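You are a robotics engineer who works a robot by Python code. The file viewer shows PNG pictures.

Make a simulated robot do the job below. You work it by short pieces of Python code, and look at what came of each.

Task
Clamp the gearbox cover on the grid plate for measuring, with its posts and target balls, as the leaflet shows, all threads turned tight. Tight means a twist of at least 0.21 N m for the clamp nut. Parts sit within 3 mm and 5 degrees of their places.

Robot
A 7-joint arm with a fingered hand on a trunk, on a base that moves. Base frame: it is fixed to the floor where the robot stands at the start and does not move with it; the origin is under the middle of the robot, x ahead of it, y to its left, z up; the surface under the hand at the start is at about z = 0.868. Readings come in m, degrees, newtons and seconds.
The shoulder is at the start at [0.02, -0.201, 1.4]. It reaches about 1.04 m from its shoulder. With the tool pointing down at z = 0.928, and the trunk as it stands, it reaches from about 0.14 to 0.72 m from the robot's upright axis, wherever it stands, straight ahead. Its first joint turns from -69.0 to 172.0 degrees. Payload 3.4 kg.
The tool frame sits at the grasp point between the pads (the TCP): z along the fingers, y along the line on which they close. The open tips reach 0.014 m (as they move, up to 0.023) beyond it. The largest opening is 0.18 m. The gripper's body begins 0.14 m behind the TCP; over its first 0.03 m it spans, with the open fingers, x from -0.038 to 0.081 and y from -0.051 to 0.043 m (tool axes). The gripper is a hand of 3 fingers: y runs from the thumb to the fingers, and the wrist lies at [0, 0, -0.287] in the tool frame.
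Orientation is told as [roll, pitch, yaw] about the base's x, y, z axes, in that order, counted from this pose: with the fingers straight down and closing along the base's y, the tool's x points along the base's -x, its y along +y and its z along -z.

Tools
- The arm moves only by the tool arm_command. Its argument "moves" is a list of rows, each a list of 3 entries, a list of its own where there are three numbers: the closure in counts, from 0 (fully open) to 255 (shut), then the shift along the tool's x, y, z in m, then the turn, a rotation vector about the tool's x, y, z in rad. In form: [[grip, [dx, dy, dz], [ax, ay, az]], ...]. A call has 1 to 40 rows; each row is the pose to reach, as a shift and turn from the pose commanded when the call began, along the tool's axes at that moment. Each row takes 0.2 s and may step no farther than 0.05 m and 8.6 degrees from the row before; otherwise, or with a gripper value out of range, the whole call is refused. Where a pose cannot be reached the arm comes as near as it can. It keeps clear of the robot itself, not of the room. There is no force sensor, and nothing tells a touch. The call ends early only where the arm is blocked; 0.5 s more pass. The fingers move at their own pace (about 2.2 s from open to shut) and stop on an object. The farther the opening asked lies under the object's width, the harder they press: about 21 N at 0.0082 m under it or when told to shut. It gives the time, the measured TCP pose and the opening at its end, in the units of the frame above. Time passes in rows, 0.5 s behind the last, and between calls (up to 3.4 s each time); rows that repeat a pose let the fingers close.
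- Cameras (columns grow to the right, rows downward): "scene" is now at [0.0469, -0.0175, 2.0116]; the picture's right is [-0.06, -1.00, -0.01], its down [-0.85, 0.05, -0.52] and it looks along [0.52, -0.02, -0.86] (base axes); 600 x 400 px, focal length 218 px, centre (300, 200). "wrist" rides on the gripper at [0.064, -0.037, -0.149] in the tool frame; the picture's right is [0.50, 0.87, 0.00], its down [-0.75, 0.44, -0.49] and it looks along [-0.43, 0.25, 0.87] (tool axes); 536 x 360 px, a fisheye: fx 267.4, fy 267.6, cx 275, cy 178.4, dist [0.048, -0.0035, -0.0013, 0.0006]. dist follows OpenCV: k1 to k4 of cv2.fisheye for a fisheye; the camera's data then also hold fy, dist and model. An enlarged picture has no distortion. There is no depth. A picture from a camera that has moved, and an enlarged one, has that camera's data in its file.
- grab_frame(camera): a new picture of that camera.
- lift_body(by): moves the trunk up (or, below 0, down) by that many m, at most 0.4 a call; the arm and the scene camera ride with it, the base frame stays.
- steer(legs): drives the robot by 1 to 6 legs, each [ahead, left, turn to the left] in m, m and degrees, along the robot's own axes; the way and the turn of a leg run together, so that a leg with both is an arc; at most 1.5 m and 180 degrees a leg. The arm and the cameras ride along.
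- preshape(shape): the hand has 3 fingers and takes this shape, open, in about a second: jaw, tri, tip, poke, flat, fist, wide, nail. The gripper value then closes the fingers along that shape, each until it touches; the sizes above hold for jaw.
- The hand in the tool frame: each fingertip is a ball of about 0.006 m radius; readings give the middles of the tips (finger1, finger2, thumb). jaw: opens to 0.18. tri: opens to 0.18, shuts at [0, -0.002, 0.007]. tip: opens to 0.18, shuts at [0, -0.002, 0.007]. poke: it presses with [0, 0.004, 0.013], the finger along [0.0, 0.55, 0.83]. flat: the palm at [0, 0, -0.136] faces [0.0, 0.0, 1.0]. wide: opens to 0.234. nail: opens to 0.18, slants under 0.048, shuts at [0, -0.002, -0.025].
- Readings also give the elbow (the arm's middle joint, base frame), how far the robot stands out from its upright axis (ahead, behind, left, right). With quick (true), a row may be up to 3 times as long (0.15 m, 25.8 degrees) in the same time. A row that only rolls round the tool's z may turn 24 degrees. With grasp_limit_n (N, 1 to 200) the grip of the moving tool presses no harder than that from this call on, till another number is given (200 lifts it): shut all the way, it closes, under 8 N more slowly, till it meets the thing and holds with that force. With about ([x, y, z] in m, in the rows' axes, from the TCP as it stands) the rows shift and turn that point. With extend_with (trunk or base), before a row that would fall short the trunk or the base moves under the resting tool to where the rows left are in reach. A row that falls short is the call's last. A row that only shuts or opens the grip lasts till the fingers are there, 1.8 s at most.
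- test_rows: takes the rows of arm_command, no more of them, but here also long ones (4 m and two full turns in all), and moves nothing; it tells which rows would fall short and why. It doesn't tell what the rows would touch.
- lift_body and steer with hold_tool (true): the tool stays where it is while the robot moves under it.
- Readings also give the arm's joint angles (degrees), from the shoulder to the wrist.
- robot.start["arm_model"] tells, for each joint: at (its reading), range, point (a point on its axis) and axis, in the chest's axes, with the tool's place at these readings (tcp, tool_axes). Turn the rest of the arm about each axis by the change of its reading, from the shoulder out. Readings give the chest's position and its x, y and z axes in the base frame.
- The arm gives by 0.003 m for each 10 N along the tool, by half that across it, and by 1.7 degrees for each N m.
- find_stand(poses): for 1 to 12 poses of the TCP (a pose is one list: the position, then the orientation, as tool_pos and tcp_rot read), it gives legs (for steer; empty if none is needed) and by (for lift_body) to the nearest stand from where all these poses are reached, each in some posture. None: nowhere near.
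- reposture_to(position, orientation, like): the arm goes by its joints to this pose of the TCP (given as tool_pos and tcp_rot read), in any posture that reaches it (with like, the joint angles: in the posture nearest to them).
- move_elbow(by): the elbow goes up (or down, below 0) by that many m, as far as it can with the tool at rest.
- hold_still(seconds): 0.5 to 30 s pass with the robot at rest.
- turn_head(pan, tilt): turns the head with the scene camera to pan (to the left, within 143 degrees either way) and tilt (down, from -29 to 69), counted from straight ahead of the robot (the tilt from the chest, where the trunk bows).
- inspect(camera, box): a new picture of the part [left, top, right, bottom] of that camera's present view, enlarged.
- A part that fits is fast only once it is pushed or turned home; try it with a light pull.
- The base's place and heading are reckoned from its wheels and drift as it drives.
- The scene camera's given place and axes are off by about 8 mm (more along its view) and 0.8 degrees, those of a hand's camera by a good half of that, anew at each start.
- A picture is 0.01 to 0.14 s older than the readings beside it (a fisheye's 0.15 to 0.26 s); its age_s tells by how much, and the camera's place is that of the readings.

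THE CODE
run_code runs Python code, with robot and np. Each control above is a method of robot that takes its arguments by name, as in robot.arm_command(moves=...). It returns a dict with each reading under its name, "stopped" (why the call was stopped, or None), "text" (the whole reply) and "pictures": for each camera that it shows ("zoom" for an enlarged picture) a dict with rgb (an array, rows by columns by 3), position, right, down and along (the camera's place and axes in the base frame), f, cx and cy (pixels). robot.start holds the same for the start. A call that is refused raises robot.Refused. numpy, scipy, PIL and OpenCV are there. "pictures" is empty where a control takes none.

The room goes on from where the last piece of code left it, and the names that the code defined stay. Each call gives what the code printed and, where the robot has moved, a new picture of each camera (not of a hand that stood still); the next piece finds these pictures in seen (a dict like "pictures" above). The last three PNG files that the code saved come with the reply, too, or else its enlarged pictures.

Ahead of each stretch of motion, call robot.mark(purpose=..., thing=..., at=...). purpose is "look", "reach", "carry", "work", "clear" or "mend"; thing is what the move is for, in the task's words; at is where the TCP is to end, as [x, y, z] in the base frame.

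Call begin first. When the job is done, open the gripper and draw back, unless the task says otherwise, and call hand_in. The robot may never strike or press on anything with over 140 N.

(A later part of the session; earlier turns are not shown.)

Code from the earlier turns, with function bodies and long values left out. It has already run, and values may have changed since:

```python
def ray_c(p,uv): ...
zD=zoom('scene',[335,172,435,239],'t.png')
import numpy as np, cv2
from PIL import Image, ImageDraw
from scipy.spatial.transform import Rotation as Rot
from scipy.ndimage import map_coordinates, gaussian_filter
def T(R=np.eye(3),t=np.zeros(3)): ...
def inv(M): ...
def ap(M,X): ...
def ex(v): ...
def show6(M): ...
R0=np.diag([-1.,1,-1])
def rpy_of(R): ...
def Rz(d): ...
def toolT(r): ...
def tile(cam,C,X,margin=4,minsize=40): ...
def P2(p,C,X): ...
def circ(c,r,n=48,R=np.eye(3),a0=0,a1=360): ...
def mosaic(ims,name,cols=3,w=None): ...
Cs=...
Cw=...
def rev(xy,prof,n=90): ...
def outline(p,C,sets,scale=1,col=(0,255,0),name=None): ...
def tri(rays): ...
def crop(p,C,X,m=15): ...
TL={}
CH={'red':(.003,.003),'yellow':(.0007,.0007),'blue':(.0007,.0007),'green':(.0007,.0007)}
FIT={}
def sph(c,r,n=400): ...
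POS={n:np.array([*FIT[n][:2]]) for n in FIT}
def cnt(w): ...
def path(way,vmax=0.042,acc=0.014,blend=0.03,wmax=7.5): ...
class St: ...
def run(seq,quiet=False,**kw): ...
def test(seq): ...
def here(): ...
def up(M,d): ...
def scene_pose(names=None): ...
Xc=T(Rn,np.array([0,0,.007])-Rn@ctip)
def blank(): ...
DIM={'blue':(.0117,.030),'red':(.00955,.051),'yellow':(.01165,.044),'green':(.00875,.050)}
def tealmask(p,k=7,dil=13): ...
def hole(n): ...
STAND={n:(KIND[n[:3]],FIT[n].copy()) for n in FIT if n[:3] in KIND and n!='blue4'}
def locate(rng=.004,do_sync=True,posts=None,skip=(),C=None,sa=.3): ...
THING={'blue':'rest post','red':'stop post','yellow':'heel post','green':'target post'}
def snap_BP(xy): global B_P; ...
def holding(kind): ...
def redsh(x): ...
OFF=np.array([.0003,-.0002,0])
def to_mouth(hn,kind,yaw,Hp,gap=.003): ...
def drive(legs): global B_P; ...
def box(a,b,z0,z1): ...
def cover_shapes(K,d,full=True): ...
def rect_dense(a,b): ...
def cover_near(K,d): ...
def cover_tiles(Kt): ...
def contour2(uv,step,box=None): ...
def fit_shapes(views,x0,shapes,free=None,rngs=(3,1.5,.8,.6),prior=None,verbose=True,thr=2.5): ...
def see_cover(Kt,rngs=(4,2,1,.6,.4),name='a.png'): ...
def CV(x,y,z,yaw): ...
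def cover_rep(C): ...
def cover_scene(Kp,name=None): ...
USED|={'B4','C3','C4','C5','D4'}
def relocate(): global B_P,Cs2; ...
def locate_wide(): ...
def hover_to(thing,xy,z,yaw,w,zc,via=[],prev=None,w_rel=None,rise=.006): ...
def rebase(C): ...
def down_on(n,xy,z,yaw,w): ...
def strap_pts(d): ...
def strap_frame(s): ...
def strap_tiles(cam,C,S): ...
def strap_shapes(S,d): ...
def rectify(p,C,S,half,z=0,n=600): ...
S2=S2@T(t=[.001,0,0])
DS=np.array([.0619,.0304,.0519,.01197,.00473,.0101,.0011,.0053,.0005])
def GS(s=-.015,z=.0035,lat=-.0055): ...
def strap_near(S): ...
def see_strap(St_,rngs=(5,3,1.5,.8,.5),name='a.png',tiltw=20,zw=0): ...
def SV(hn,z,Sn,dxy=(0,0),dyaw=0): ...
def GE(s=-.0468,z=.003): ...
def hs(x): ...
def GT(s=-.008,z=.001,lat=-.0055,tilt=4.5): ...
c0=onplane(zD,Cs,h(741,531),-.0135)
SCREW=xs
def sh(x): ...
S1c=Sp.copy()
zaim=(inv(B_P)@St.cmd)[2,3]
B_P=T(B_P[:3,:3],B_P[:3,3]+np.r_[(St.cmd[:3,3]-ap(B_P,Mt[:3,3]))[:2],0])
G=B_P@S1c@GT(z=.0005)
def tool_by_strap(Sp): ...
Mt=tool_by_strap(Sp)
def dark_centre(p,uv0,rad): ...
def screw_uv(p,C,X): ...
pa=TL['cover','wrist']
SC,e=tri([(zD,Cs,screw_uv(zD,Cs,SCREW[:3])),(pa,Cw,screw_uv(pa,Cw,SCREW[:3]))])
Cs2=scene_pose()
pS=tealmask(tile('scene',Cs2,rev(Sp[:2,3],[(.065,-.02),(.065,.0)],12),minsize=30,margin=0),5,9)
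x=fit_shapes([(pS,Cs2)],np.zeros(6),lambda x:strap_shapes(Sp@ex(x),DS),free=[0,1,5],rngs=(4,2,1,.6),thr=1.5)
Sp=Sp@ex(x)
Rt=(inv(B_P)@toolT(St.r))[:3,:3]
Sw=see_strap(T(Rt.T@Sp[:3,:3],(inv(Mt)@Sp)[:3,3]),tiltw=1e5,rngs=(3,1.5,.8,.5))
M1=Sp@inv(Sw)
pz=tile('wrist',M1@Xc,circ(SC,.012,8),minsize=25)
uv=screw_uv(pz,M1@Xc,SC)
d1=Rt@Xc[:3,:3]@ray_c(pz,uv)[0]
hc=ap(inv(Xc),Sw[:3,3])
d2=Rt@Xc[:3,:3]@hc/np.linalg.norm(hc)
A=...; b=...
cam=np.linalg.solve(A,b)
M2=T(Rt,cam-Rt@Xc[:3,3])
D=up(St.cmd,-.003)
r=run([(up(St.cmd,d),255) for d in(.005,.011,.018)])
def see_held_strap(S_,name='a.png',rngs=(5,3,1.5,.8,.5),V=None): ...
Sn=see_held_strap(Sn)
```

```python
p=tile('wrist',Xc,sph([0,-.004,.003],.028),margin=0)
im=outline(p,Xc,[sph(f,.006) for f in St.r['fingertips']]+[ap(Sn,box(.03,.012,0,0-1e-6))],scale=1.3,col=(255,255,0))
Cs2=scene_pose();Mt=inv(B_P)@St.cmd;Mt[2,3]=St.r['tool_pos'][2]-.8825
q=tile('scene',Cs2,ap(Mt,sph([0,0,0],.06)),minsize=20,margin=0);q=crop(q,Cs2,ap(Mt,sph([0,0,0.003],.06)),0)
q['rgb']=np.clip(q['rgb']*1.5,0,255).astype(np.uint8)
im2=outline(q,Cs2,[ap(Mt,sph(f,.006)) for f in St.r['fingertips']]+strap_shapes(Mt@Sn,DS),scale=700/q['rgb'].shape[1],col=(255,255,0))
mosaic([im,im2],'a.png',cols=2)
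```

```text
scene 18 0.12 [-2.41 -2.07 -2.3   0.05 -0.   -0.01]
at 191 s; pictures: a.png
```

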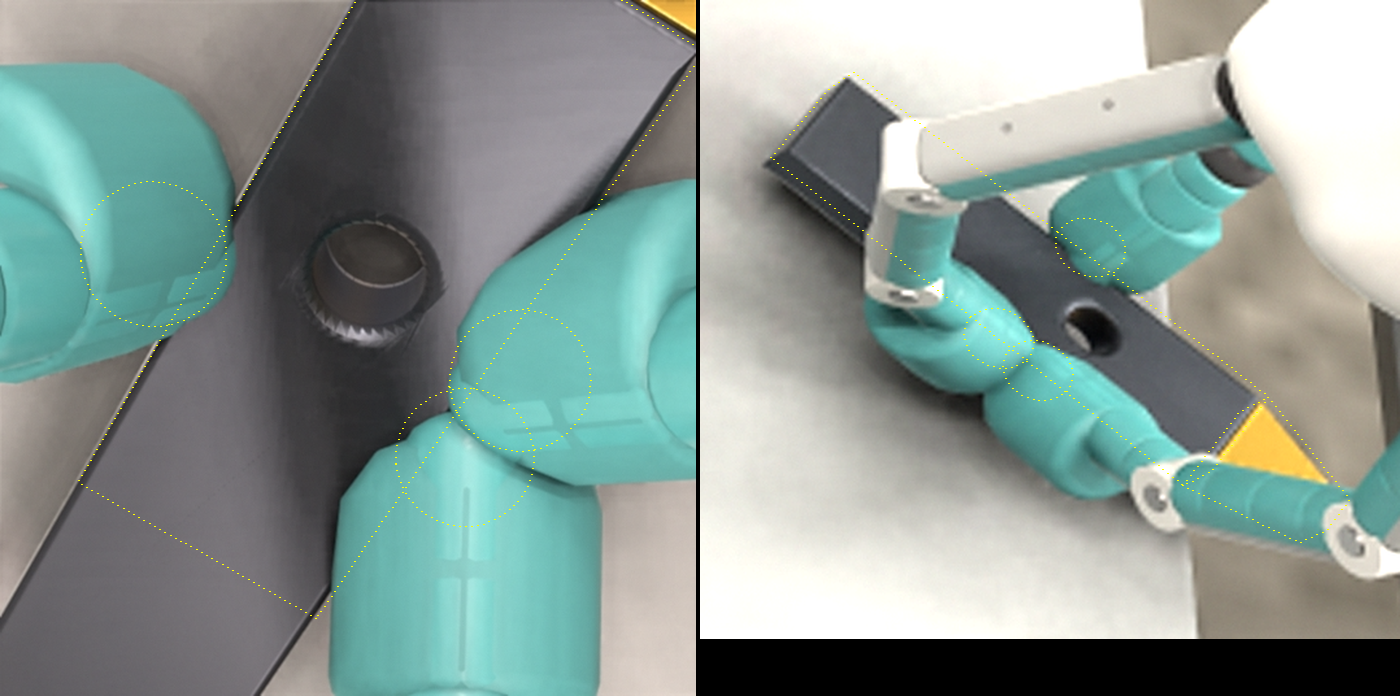

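```python
S_before=Sn.copy()
r=robot.hold_still(seconds=2);St.r=r;print(r['fingertips'],r['grip_width'])
Sn=see_held_strap(Sn);print('change',show6(inv(S_before)@Sn))
```

```text
[[0.005, 0.0094, 0.0032], [-0.0038, 0.0092, 0.0033], [-0.0013, -0.0223, 0.0056]] 0.0314
 fit [ 0.05 -0.    0.01 -3.26  1.71  0.43] [(159, 0.02), (134, 0.03), (15, 0.12), (77, 0.04), (113, 0.1)]
tips in strap frame [[-2.5, -15.6, -5.0], [-11.3, -15.5, -4.8], [-9.0, 16.1, -3.2]] strap rpy [  -3.2   -1.3 -123.9]
change [ 0.05 -0.    0.01 -0.19  0.1   0.02]
at 193 s; pictures: scene, wrist, a.png
```

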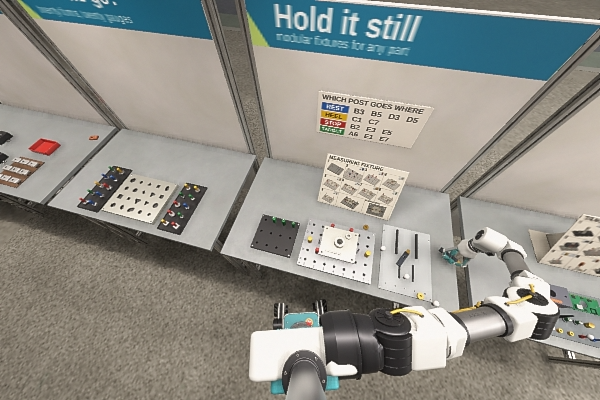

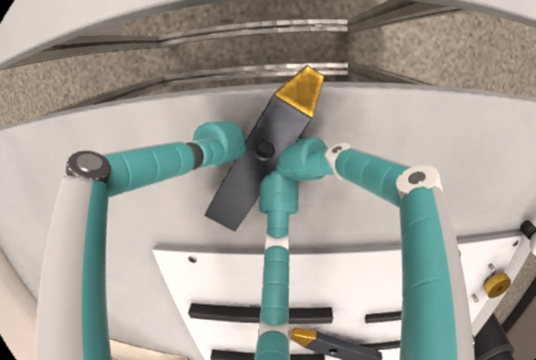

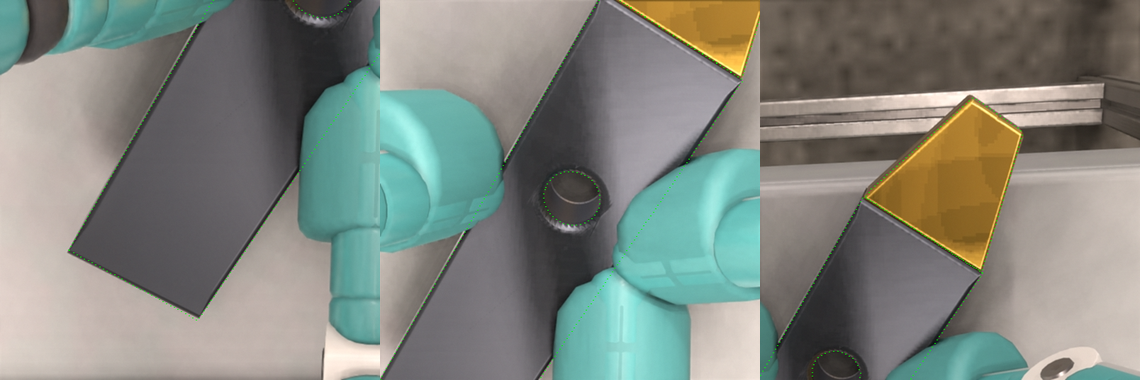

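```python
def SP(x,y,z,yaw,S_=None): return B_P@T(Rz(yaw),[x,y,z])@inv(Sn if S_ is None else S_)
B_here=B_P.copy();snap_BP(hole('C2')[:2])
way=[here(),(T(t=B_P[:3,:3]@[0,.01,.035])@St.cmd,255,.015,.02),(SP(.06,-.33,.10,-112),255,None,.1),(SP(0,.10,.10,-90),255,None,.015),(SP(0,.10,.079,-90),255,.008)]
seq=path(way,vmax=.036,acc=.007)
t=test(seq);assert 'every row' in t['text']
r=run(seq)
C=locate();Sn=see_held_strap(Sn,rngs=(3,1.5,.8,.5))
def strap_rep(C,hn):
    M=C@inv(Xc)@Sn;e=ap(M,[0,0,-.0101])-hole(hn);print('bore mouth vs stud',(e*1e3).round(2),'rpy',Rot.from_matrix(M[:3,:3]).as_euler('xyz',degrees=True).round(2));return M,e
M,e=strap_rep(C,'C2')
```

```text
28 rows: every row is in reach
fingertips at the last pose, as now bent (base frame): [[0.434, -0.011, 0.957], [0.434, -0.002, 0.957], [0.465, -0.008, 0.959]]
t 199.7 rows 28 pos [0.4433, -0.0068, 0.9606] rot [-7.4, -1.3, 85.8] grip 0.0314 err(tool mm,deg) [ 1.89 -0.16 -0.7   0.07  0.04  0.18] q [55.8, 43.5, -70.1, 112.8, -121.6, 92.6, 81.9]
10 of 10 marks  worst 0.05 | tool in plate [ -5.35 105.09  77.85] [-7.4  -1.29 90.34] aim was off by [ 1.41 -2.34 -0.67]
 fit [-0.19  0.31  0.38 -7.2  10.49 -0.09] [(134, 0.06), (134, 0.03), (18, 0.12), (76, 0.03), (113, 0.09)]
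tips in strap frame [[-2.9, -14.7, -4.3], [-11.0, -15.8, -5.4], [-8.8, 15.8, -3.5]] strap rpy [ -0.4   0.6 -90.2]
bore mouth vs stud [ 1.63 -2.08 68.62] rpy [ -0.35   0.57 -90.21]
at 200 s; pictures: scene, wrist, a.png
```

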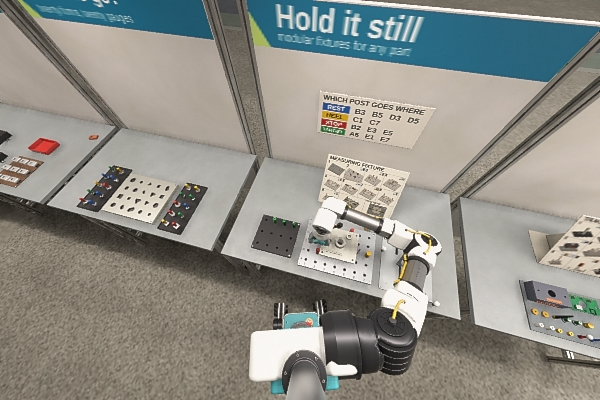

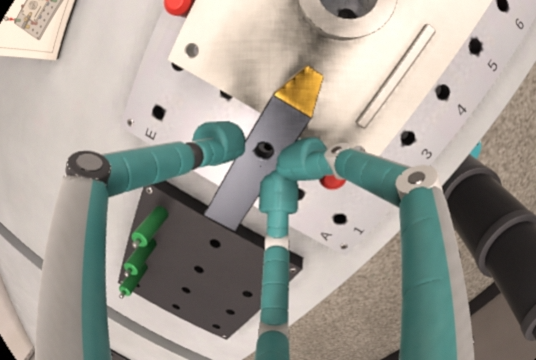

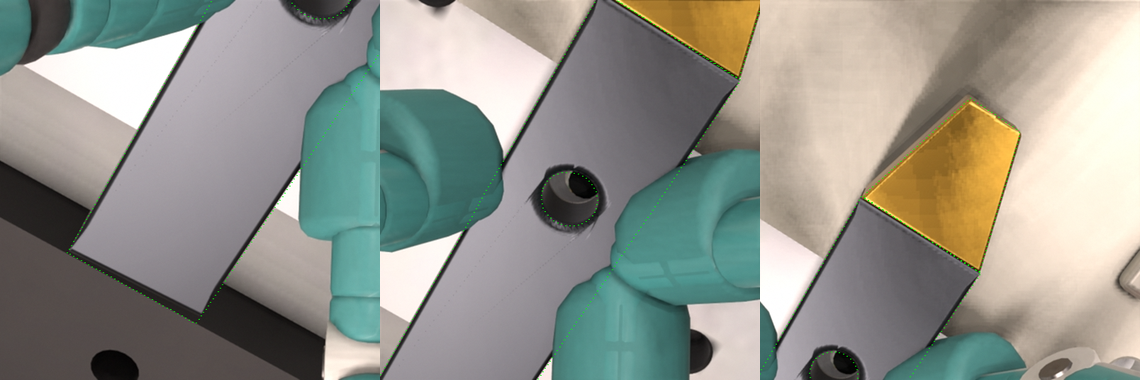

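```python
def bore_view(C,M,hn,name='a.png'):
    p=tile('wrist',C,ap(M,rev([0,0],[(.0075,0),(.0075,-.01)],8)),minsize=24,margin=0);p['rgb']=(255*(p['rgb']/255.)**.6).astype(np.uint8)
    im=outline(p,C,[ap(M,circ([0,0,-.0012],.00455,60)),ap(M,circ([0,0,-.0098],.00455,60))],scale=1.3)
    d=ImageDraw.Draw(im)
    for u,v in P2(p,C,circ(hole(hn)+[0,0,.0613],.003,60))*1.3: d.ellipse([u-1,v-1,u+1,v+1],fill=(255,0,0))
    im.save(name)
bore_view(C,M,'C2')
Cs2=scene_pose();q=tile('scene',Cs2,ap(M,box(.065,.03,0,-.03)),minsize=20,margin=0)
outline(q,Cs2,strap_shapes(M,DS)+[rev(hole('C2'),[(.004,0),(.004,.0613)])],scale=1.3,name='b.png')
```

```text
scene 14 0.07 [-2.19 -1.46 -1.39  0.01 -0.04  0.01]
at 200 s; pictures: a.png, b.png
```

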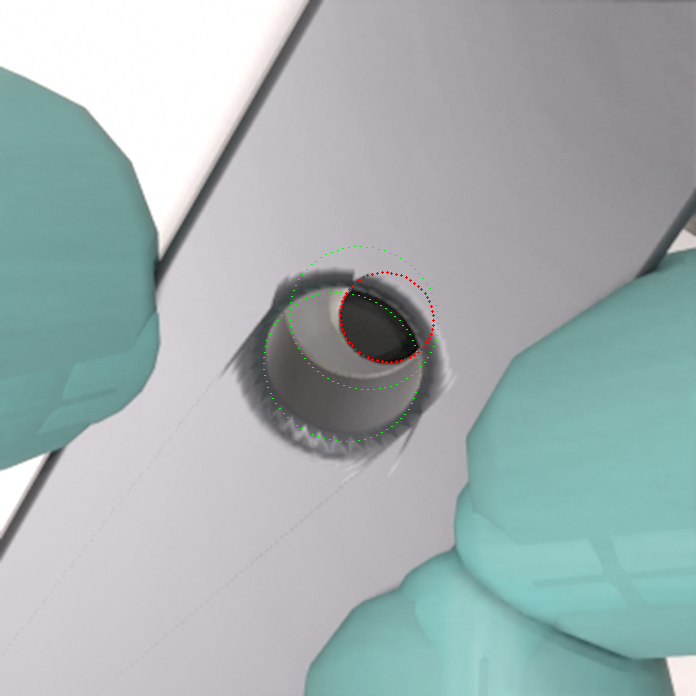

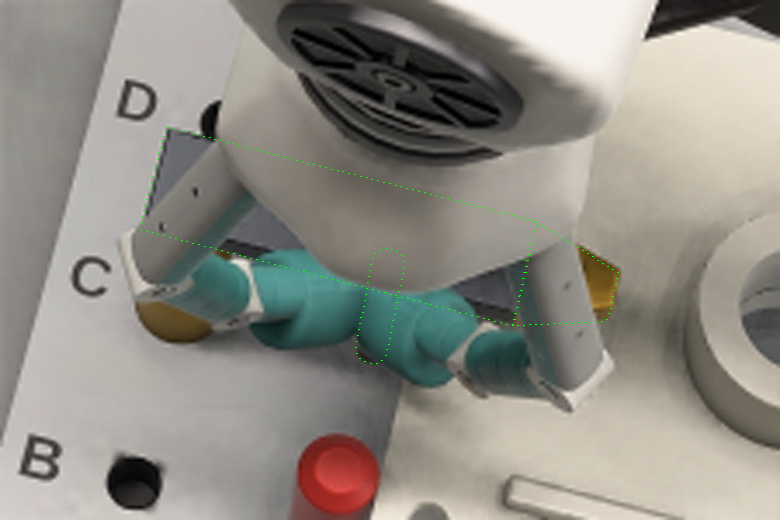

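```python
BORE=np.array([.00045,.0001,0])
def on_stud(hn,z,yaw): return SP(*hole(hn)[:2],z,yaw,Sn@T(t=BORE))
r=run([(on_stud('C2',.0765,-90),255),(on_stud('C2',.0745,-90),255)])
C=locate();Sn2=see_held_strap(Sn,rngs=(1.5,.8,.5),name=None);print(show6(inv(Sn)@Sn2))
M=C@inv(Xc)@Sn@T(t=BORE);print('mouth',(ap(M,[0,0,-.0101])-hole('C2'))*1e3);bore_view(C,M,'C2')
```

```text
t 200.5 rows 2 pos [0.4417, -0.0043, 0.9573] rot [-7.5, -0.9, 85.8] grip 0.0314 err(tool mm,deg) [ 2.11 -0.32 -1.7  -0.24 -0.16  0.22] q [55.7, 42.6, -70.5, 112.4, -122.2, 93.0, 82.3]
10 of 10 marks  worst 0.06 | tool in plate [ -6.87 107.71  73.46] [-7.46 -0.82 90.32] aim was off by [ 0.29  0.02 -0.06]
 fit [ 0.24 -0.01  0.75 -4.55 25.39  2.13] [(137, 0.06), (132, 0.02), (14, 0.1), (76, 0.04), (113, 0.06)]
tips in strap frame [[-3.0, -14.7, -5.2], [-11.1, -15.7, -6.5], [-8.9, 15.8, -4.4]] strap rpy [ -0.5   1.6 -90.1]
[ 0.24 -0.01  0.75 -0.26  1.45  0.12]
mouth [ 0.2115  0.0102 64.2898]
at 201 s; pictures: scene, wrist, a.png
```

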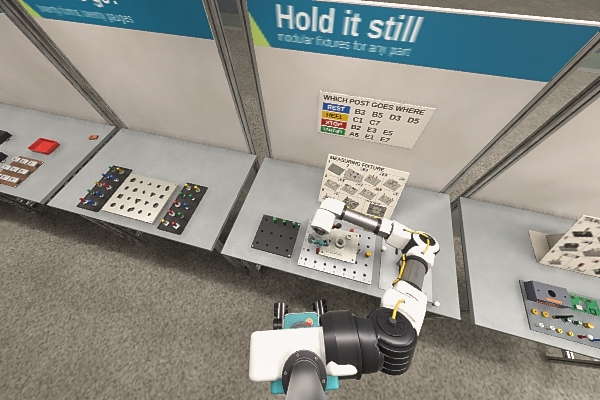

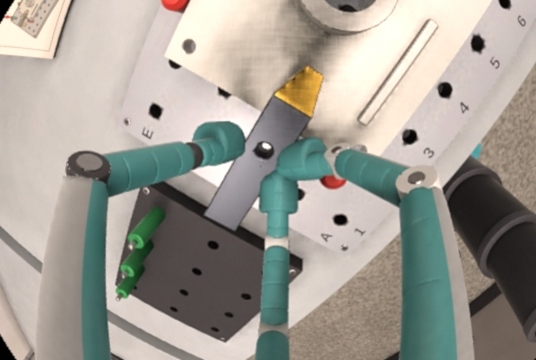

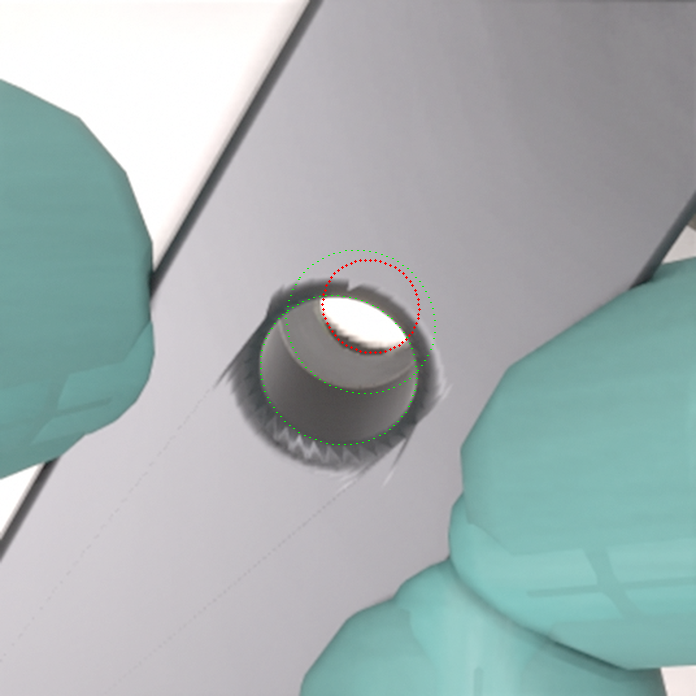

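```python
import inspect as _i
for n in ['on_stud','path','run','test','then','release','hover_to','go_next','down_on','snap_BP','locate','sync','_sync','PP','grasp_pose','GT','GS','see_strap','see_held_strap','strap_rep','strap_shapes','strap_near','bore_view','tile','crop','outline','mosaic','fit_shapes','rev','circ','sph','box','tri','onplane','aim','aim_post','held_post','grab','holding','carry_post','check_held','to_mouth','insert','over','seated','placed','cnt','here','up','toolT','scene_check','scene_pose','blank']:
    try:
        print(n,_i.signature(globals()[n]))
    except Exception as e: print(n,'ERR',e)
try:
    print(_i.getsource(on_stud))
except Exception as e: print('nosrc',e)
print(St.r['text'])
print(Sn); print(S2); print(DS)
blank()
```

```text
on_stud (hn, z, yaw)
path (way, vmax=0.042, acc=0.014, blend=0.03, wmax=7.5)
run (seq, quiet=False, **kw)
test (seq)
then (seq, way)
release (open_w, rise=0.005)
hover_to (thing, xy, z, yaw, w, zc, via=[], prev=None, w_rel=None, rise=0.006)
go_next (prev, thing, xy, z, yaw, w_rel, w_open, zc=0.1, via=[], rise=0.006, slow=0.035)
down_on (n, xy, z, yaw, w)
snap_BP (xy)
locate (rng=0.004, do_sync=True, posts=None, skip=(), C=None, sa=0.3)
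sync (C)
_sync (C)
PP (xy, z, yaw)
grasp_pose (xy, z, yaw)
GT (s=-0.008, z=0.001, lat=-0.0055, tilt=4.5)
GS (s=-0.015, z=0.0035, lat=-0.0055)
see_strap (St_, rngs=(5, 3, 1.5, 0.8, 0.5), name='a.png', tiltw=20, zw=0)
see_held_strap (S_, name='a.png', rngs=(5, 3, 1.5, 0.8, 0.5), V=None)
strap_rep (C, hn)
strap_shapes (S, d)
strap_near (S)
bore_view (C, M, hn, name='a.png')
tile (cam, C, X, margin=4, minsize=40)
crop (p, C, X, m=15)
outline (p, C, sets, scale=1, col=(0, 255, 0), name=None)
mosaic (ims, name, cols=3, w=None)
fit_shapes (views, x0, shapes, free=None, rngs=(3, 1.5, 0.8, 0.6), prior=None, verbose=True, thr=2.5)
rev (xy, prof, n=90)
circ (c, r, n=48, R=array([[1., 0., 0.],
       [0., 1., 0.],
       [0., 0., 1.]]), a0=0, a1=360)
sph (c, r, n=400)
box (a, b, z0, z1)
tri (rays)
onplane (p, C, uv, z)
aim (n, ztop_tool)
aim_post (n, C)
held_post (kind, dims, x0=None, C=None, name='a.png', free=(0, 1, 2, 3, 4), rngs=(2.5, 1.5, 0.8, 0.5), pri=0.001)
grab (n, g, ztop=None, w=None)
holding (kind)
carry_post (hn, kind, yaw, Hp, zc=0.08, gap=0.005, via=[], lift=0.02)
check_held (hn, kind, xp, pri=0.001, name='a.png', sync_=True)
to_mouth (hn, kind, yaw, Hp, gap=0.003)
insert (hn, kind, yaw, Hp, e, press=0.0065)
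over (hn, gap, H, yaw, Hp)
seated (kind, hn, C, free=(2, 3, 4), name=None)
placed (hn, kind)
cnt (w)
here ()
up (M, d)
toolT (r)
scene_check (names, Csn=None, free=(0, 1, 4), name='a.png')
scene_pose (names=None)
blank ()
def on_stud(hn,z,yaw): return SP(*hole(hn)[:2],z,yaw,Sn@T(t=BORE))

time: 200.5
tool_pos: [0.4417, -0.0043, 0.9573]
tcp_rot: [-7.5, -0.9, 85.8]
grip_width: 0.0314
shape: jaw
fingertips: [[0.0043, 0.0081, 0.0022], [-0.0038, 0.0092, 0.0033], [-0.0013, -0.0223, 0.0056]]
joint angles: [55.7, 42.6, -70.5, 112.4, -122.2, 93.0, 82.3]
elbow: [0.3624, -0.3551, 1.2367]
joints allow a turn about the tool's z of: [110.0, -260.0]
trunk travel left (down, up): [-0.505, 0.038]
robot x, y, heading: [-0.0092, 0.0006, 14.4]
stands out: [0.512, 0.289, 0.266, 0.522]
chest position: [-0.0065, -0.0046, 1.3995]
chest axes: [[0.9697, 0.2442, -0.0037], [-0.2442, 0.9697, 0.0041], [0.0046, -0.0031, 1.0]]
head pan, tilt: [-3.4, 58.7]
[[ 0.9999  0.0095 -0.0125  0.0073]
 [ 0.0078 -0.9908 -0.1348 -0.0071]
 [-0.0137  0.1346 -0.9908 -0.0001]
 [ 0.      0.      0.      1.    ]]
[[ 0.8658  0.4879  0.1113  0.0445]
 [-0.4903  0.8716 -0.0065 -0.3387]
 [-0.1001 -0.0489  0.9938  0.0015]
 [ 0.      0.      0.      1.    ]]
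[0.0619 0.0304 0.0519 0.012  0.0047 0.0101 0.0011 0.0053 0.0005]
at 201 s; pictures: a.png
```

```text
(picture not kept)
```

```python
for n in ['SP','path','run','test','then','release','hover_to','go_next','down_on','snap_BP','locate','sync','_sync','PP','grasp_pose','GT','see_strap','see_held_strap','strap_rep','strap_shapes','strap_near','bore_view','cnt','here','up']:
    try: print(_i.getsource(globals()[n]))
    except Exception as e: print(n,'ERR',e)
blank()
```

```text
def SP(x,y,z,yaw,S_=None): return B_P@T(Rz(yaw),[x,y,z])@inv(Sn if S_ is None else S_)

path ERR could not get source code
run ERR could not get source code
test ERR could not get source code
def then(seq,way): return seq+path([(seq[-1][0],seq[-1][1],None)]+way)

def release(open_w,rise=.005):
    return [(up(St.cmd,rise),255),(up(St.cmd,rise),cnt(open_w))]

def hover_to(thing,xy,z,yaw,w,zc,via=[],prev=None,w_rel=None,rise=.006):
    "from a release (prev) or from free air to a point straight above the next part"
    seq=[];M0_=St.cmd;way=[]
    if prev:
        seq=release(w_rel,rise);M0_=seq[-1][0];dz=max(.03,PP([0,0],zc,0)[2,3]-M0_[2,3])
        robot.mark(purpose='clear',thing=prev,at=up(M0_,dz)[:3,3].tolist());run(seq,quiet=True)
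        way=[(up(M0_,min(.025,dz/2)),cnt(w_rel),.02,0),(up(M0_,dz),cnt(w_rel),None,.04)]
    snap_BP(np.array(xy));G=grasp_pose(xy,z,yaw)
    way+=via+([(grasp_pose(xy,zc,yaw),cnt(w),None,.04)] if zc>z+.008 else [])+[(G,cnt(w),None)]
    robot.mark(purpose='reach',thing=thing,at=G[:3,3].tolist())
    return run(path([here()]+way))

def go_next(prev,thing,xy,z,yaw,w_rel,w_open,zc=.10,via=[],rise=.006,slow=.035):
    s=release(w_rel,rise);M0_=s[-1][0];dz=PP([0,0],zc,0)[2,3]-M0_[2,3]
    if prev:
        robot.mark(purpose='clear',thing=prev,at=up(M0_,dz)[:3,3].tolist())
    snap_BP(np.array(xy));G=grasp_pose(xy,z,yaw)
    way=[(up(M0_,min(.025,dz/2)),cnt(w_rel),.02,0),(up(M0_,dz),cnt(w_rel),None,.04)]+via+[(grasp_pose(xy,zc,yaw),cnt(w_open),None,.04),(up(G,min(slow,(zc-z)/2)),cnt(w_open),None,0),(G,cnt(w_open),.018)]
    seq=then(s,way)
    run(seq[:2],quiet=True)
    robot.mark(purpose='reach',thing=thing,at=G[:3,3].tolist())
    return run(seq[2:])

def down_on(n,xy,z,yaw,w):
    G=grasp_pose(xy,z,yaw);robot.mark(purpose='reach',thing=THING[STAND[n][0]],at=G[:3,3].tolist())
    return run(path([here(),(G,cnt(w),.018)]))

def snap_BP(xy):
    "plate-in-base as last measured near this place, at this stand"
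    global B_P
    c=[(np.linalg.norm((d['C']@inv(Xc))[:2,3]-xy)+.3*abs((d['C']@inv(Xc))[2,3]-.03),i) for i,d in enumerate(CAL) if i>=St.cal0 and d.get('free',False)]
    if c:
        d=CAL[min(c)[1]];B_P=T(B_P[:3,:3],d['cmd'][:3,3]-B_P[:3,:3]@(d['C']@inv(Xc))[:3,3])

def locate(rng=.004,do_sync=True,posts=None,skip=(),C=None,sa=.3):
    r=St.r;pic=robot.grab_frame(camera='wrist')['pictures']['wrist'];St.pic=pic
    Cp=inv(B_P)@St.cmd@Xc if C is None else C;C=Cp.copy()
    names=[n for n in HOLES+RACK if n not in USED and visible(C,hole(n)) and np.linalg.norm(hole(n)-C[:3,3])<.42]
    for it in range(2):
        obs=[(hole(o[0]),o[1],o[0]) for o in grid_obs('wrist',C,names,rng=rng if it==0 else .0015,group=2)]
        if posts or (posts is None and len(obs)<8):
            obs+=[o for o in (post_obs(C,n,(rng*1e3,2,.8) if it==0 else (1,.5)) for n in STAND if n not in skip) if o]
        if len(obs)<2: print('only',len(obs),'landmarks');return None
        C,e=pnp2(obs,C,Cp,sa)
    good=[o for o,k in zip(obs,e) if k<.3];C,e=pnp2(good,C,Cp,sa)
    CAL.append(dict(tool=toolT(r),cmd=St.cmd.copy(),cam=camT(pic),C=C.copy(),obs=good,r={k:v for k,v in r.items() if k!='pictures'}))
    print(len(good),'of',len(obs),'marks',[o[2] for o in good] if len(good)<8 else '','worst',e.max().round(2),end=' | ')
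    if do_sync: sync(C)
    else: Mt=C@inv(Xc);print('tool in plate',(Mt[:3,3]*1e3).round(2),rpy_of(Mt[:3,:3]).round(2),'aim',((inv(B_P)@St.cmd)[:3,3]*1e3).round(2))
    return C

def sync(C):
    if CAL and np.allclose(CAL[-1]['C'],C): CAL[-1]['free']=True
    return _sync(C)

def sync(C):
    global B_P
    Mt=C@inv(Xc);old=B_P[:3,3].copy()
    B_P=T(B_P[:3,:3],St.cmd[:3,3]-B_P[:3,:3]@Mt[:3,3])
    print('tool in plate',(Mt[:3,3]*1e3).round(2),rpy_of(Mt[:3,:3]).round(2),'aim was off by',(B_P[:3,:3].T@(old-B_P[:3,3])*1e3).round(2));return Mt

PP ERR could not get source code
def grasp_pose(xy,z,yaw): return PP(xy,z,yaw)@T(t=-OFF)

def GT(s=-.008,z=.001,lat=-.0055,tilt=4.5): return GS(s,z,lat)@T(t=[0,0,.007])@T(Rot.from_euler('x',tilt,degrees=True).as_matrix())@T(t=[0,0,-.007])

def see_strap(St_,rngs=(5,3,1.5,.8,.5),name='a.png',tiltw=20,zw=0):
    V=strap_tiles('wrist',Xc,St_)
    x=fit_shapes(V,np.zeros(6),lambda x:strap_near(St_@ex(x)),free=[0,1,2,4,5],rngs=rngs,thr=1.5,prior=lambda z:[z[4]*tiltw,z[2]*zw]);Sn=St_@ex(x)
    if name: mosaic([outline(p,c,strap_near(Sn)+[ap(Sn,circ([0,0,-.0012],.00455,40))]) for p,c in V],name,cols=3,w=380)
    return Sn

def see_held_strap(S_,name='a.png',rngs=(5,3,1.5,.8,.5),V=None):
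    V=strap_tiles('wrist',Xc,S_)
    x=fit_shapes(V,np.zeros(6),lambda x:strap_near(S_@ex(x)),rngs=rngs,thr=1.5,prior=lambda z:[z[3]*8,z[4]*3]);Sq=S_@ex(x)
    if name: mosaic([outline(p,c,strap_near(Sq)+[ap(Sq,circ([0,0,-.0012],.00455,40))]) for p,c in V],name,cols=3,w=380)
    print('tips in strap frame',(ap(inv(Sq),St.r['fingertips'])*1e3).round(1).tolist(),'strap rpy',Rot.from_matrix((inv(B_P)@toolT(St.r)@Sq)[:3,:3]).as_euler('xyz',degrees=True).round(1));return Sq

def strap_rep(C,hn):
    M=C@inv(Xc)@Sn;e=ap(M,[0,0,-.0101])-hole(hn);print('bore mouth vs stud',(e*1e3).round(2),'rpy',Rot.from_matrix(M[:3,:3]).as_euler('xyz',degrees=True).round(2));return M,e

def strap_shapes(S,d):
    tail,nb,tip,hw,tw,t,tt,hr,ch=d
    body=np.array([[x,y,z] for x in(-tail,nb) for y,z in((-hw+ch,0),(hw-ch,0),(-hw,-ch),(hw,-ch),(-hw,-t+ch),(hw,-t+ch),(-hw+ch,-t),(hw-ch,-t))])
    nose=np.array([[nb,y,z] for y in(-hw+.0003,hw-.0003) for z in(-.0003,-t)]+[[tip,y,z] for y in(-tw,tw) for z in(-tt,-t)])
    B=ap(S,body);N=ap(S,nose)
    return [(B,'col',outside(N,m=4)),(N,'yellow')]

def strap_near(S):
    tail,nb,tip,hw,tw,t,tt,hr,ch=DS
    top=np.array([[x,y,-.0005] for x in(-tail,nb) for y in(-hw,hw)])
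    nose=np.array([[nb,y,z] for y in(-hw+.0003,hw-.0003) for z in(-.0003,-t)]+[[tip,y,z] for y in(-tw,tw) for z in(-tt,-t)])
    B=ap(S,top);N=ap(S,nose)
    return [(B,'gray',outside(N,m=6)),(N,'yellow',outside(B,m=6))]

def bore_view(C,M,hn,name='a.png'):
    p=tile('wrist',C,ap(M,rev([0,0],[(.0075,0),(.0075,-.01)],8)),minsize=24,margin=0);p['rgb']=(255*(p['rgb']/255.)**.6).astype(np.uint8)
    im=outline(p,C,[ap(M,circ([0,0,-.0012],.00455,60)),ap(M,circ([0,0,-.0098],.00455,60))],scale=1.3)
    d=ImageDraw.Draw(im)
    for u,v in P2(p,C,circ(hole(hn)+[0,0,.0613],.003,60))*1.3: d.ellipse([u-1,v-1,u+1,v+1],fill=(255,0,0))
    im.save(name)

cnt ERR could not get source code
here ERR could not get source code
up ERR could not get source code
at 201 s; pictures: a.png
```

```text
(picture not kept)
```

```python
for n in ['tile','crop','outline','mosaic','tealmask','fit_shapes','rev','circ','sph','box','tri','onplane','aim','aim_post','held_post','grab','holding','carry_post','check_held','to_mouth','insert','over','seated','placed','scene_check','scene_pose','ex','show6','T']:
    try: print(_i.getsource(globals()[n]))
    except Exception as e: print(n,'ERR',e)
print(STAND,DIM,CH,THING,USED,POS,FIT,BORE)
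blank()
```

```text
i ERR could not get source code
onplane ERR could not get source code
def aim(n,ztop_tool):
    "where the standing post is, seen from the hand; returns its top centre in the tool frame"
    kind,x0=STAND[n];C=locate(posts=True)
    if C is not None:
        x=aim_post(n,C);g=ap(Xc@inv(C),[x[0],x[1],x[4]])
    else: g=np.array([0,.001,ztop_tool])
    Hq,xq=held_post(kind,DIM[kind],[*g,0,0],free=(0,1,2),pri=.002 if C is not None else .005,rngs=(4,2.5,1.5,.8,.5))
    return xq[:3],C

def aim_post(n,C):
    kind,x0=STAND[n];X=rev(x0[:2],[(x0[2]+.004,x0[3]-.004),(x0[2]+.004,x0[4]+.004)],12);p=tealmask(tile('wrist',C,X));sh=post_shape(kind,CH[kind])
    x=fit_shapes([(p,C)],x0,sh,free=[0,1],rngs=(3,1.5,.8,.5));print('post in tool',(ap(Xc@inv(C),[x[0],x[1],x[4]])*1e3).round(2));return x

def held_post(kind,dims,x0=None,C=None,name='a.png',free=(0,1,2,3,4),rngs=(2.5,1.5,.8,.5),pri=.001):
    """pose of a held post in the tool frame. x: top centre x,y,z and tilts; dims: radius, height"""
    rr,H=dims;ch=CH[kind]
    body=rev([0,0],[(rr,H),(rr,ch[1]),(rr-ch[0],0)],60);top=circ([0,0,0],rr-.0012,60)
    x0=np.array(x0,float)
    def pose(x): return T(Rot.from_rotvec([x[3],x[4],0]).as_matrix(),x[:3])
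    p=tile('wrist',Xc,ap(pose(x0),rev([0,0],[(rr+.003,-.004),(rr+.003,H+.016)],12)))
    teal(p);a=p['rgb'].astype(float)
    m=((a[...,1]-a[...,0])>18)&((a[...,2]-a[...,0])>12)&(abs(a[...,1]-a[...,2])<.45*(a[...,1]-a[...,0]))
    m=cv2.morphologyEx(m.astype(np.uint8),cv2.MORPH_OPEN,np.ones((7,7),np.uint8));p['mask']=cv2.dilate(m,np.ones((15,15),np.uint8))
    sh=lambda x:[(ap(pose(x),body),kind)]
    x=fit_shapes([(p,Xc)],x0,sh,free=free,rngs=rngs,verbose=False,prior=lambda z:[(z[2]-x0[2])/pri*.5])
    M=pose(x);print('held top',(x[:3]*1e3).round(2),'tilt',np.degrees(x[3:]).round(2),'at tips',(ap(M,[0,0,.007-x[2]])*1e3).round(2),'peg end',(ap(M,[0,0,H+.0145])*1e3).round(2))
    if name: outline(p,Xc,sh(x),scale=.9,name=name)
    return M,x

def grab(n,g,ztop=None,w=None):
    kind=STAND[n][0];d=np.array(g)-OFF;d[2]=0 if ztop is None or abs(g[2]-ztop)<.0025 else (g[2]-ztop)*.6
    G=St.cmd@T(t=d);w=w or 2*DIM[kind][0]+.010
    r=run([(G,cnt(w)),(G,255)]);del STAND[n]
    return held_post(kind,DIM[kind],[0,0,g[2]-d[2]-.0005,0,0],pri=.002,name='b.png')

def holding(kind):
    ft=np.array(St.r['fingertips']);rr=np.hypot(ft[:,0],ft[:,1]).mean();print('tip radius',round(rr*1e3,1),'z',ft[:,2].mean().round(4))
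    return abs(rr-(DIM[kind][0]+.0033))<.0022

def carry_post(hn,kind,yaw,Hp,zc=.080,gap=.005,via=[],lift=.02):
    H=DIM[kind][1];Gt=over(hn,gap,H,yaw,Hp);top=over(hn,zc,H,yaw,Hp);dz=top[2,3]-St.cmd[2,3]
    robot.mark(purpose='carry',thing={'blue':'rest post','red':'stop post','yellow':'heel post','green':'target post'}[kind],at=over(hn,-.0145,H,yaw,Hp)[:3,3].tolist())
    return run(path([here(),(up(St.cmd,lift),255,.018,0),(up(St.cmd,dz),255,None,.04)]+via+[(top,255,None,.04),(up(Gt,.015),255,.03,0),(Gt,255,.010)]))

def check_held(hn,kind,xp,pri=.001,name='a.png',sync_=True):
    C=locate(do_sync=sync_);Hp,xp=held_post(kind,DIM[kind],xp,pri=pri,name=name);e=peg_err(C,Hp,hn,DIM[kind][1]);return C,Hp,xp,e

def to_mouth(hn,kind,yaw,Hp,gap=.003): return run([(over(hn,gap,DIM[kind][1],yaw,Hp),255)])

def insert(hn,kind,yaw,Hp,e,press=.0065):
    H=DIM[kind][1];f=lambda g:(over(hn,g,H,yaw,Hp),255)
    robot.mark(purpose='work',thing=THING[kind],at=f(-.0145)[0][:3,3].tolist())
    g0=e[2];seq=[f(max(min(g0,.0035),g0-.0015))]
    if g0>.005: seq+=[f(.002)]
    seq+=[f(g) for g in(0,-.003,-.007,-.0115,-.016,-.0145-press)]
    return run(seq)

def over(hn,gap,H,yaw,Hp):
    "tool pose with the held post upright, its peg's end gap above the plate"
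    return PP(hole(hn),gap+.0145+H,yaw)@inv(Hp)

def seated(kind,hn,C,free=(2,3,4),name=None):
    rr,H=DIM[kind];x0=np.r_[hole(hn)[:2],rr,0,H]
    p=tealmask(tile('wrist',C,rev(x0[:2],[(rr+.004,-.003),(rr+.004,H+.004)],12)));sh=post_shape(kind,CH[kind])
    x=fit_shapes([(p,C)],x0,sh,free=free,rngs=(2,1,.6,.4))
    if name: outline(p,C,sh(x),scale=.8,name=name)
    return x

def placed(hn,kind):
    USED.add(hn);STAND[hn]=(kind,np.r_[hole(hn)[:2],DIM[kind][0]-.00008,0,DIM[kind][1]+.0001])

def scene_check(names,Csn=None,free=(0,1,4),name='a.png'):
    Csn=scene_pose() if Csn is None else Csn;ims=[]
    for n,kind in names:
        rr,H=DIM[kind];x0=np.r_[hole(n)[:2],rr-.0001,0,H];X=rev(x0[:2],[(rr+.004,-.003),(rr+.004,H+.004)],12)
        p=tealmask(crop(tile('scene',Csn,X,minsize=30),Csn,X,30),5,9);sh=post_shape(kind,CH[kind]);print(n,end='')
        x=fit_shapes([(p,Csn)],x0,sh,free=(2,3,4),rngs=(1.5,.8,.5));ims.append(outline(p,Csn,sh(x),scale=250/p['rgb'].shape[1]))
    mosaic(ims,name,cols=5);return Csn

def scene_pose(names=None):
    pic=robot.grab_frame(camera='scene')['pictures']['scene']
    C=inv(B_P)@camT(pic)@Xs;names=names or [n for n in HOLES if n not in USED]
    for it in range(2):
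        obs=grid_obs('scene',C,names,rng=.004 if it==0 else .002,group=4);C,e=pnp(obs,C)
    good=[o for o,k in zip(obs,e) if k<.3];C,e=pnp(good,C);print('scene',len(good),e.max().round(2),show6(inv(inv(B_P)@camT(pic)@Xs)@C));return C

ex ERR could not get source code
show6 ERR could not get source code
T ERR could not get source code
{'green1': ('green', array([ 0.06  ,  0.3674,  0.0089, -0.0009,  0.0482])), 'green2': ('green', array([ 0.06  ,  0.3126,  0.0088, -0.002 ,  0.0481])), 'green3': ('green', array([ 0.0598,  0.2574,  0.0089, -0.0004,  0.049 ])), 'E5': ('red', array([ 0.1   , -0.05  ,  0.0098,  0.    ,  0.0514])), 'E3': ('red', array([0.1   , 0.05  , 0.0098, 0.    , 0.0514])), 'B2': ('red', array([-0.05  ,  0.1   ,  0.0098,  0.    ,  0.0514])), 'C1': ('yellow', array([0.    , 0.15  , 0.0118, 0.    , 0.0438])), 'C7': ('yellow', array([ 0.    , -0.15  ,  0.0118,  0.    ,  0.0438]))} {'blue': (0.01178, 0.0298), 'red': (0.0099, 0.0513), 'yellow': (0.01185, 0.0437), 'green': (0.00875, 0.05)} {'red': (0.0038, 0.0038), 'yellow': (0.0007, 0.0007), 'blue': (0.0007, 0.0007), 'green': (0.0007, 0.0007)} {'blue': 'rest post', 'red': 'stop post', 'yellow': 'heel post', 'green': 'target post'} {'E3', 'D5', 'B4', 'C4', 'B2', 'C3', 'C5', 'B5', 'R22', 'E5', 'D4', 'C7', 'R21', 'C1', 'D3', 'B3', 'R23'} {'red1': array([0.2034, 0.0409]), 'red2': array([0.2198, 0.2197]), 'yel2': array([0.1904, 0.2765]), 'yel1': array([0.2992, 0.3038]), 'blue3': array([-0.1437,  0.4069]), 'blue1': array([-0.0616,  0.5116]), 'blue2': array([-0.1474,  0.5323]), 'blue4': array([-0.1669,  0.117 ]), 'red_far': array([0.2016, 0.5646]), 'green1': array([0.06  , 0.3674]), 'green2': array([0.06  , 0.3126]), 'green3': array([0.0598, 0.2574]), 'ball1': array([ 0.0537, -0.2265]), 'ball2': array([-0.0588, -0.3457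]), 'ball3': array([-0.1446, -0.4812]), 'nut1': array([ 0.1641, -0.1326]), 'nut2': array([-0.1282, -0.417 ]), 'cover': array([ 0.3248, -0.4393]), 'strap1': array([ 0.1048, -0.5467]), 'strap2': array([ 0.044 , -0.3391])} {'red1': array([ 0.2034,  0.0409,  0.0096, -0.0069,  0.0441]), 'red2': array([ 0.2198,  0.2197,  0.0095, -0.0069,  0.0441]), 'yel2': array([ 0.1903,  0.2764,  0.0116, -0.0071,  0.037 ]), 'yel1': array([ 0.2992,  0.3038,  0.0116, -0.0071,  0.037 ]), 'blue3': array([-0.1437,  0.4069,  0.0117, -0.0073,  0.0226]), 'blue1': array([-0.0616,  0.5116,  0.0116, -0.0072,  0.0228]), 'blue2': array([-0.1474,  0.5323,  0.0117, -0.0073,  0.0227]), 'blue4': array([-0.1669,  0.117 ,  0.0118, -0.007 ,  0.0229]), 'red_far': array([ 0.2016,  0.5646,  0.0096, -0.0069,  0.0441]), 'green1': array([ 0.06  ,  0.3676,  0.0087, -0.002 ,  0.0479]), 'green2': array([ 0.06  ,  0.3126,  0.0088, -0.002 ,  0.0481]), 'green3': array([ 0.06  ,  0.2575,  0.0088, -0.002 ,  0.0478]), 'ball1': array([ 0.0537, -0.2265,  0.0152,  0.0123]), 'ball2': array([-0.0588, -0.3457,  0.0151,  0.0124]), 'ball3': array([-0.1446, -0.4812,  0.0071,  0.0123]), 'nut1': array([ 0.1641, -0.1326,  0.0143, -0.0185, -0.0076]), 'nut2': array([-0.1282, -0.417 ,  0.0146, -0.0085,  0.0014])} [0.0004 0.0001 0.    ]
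at 201 s; pictures: a.png
```

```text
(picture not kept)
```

```python
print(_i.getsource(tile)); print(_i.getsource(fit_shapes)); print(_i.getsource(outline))
robot.mark(purpose='carry',thing='strap',at=on_stud('C2',.054,-90)[:3,3].tolist())
r=run([(on_stud('C2',z,-90),255) for z in (.0725,.070,.0675,.065,.062,.059,.0565)])
C=locate(do_sync=False)
Sq=see_held_strap(Sn)
print(show6(inv(Sn)@Sq))
So=Sn;Sn=Sq
if C is not None: M,e=strap_rep(C,'C2')
Sn=So
```

```text
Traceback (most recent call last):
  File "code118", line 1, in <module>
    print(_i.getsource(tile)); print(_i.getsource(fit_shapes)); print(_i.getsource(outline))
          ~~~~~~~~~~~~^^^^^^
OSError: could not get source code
at 201 s; pictures: none, as the robot has not moved
```

```python
robot.mark(purpose='carry',thing='strap',at=on_stud('C2',.054,-90)[:3,3].tolist())
r=run([(on_stud('C2',z,-90),255) for z in (.0725,.070,.0675,.065,.062,.059,.0565)])
C=locate(do_sync=False)
Sq=see_held_strap(Sn)
print(show6(inv(Sn)@Sq))
So=Sn;Sn=Sq
if C is not None: M,e=strap_rep(C,'C2')
Sn=So
```

```text
t 202.3 rows 7 pos [0.4404, -0.0044, 0.9394] rot [-7.4, -0.7, 85.9] grip 0.0313 err(tool mm,deg) [ 2.28  0.67 -1.88 -0.34  0.03  0.09] q [54.4, 42.3, -71.2, 111.2, -123.7, 91.4, 81.8]
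10 of 10 marks  worst 0.11 | tool in plate [ -6.99 108.02  57.31] [-7.42 -0.82 90.33] aim [ -7.16 107.68  55.52]
 fit [ -0.26   0.24  -0.2   -7.2  -30.61   3.21] [(150, 0.03), (133, 0.02), (17, 0.27), (75, 0.02), (114, 0.08)]
tips in strap frame [[-2.0, -16.1, -5.0], [-11.0, -15.9, -5.0], [-8.6, 15.6, -2.9]] strap rpy [ -0.8  -1.8 -89.9]
[-0.26  0.24 -0.2  -0.41 -1.75  0.18]
bore mouth vs stud [ 0.16  0.73 47.95] rpy [ -0.74  -1.65 -90.02]
at 202 s; pictures: scene, wrist, a.png
```

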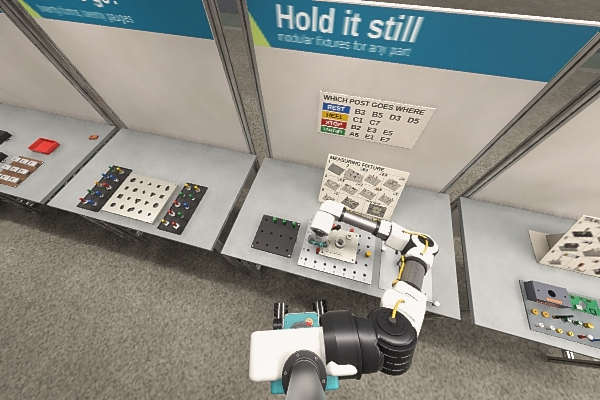

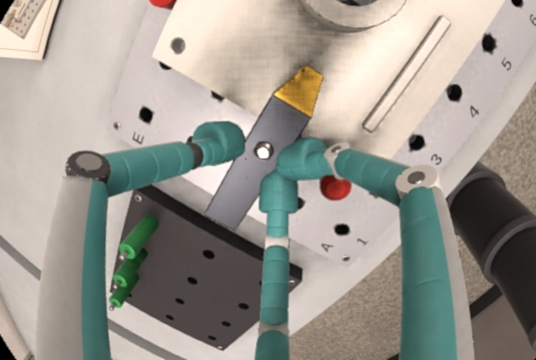

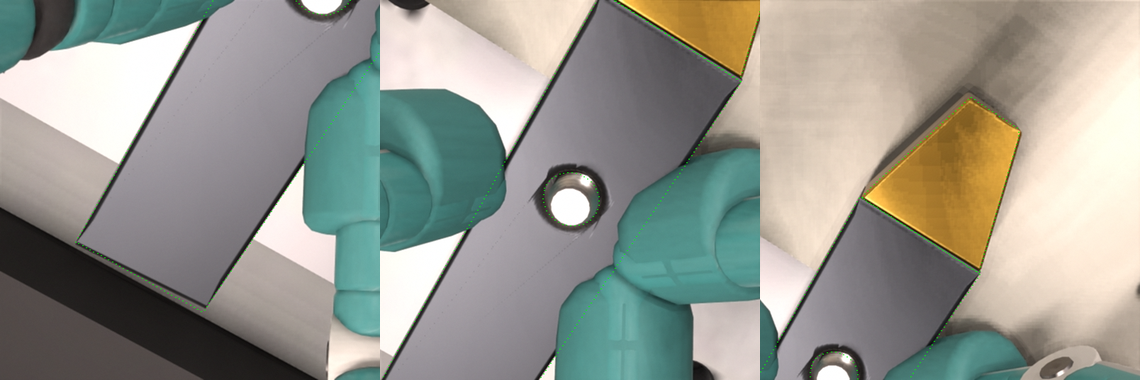

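```python
r=run([(on_stud('C2',z,-90),255) for z in (.0545,.0525)])
C=locate(do_sync=False)
Sq=see_held_strap(Sq)
print(show6(inv(Sn)@Sq))
So=Sn;Sn=Sq
if C is not None: M,e=strap_rep(C,'C2')
Sn=So
```

```text
t 202.8 rows 2 pos [0.4408, -0.0043, 0.9389] rot [-7.5, -0.9, 85.8] grip 0.0308 err(tool mm,deg) [ 2.11 -0.19 -5.29 -0.24 -0.16  0.22] q [54.3, 42.3, -71.3, 111.1, -123.9, 91.2, 81.8]
10 of 10 marks  worst 0.05 | tool in plate [ -7.17 107.88  54.57] [-7.42 -0.84 90.31] aim [ -7.16 107.68  51.52]
 fit [ 0.42  0.24 -0.08 12.36 23.88  3.5 ] [(159, 0.02), (139, 0.02), (18, 0.18), (79, 0.04), (114, 0.08)]
tips in strap frame [[-4.2, -15.5, -3.7], [-10.0, -16.5, -3.8], [-8.0, 15.2, -3.6]] strap rpy [  0.   -0.2 -89.8]
[ 0.15  0.48 -0.26  0.29 -0.38  0.39]
bore mouth vs stud [ 0.34  0.41 45.13] rpy [ -0.04  -0.27 -89.84]
at 203 s; pictures: scene, wrist, a.png
```

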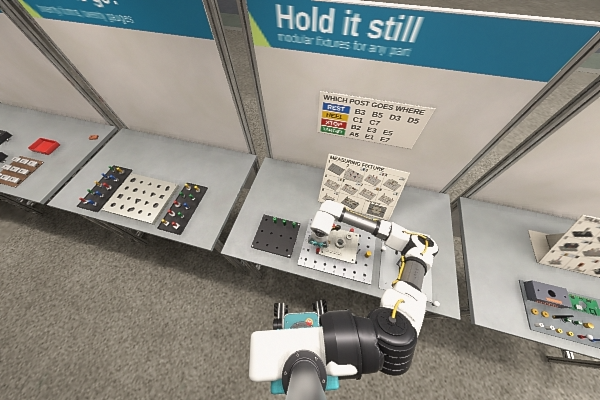

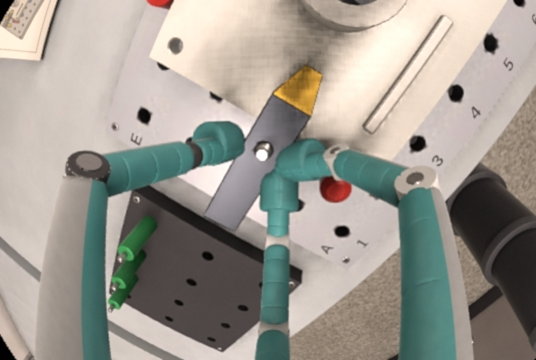

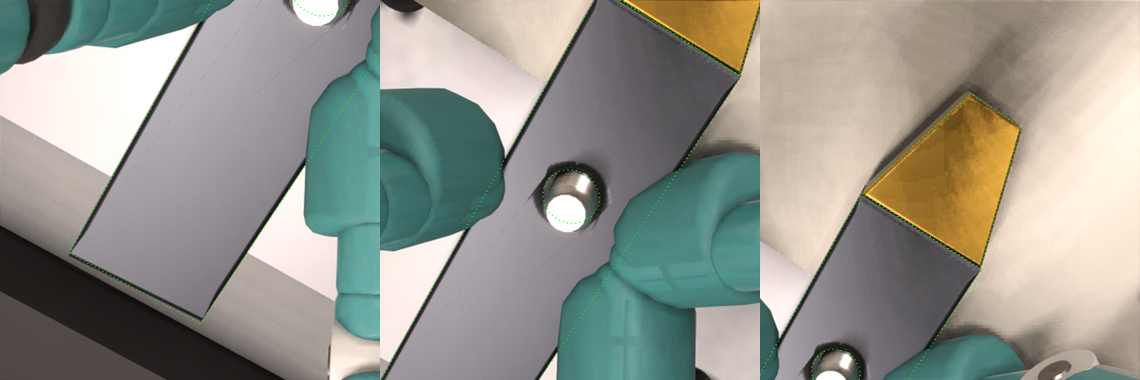

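```python
C=locate(do_sync=False)
Sq=see_held_strap(Sq)
So=Sn;Sn=Sq
if C is not None: M,e=strap_rep(C,'C2')
Sn=So
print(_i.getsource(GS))
print(show6(S2), OFF)
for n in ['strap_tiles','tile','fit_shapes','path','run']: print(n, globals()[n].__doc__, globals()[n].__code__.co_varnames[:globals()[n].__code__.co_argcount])
print(show6(GT()))
```

```text
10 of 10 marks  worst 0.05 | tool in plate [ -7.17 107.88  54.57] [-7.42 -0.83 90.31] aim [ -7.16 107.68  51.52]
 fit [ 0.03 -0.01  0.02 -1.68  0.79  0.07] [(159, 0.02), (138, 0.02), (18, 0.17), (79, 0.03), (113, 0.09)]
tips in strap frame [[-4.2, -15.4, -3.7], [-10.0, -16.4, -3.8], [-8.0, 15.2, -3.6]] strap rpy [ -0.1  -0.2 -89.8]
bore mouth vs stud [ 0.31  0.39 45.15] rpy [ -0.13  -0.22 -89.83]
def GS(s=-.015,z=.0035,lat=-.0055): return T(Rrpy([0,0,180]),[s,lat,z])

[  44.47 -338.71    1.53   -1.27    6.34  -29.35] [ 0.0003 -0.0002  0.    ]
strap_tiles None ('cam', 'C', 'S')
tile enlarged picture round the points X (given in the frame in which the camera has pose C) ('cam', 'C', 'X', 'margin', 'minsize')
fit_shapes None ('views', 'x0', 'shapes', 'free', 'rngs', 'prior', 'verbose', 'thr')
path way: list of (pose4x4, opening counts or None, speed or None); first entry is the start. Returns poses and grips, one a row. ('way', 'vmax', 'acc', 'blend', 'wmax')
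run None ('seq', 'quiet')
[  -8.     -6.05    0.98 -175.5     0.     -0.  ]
at 203 s; pictures: a.png
```

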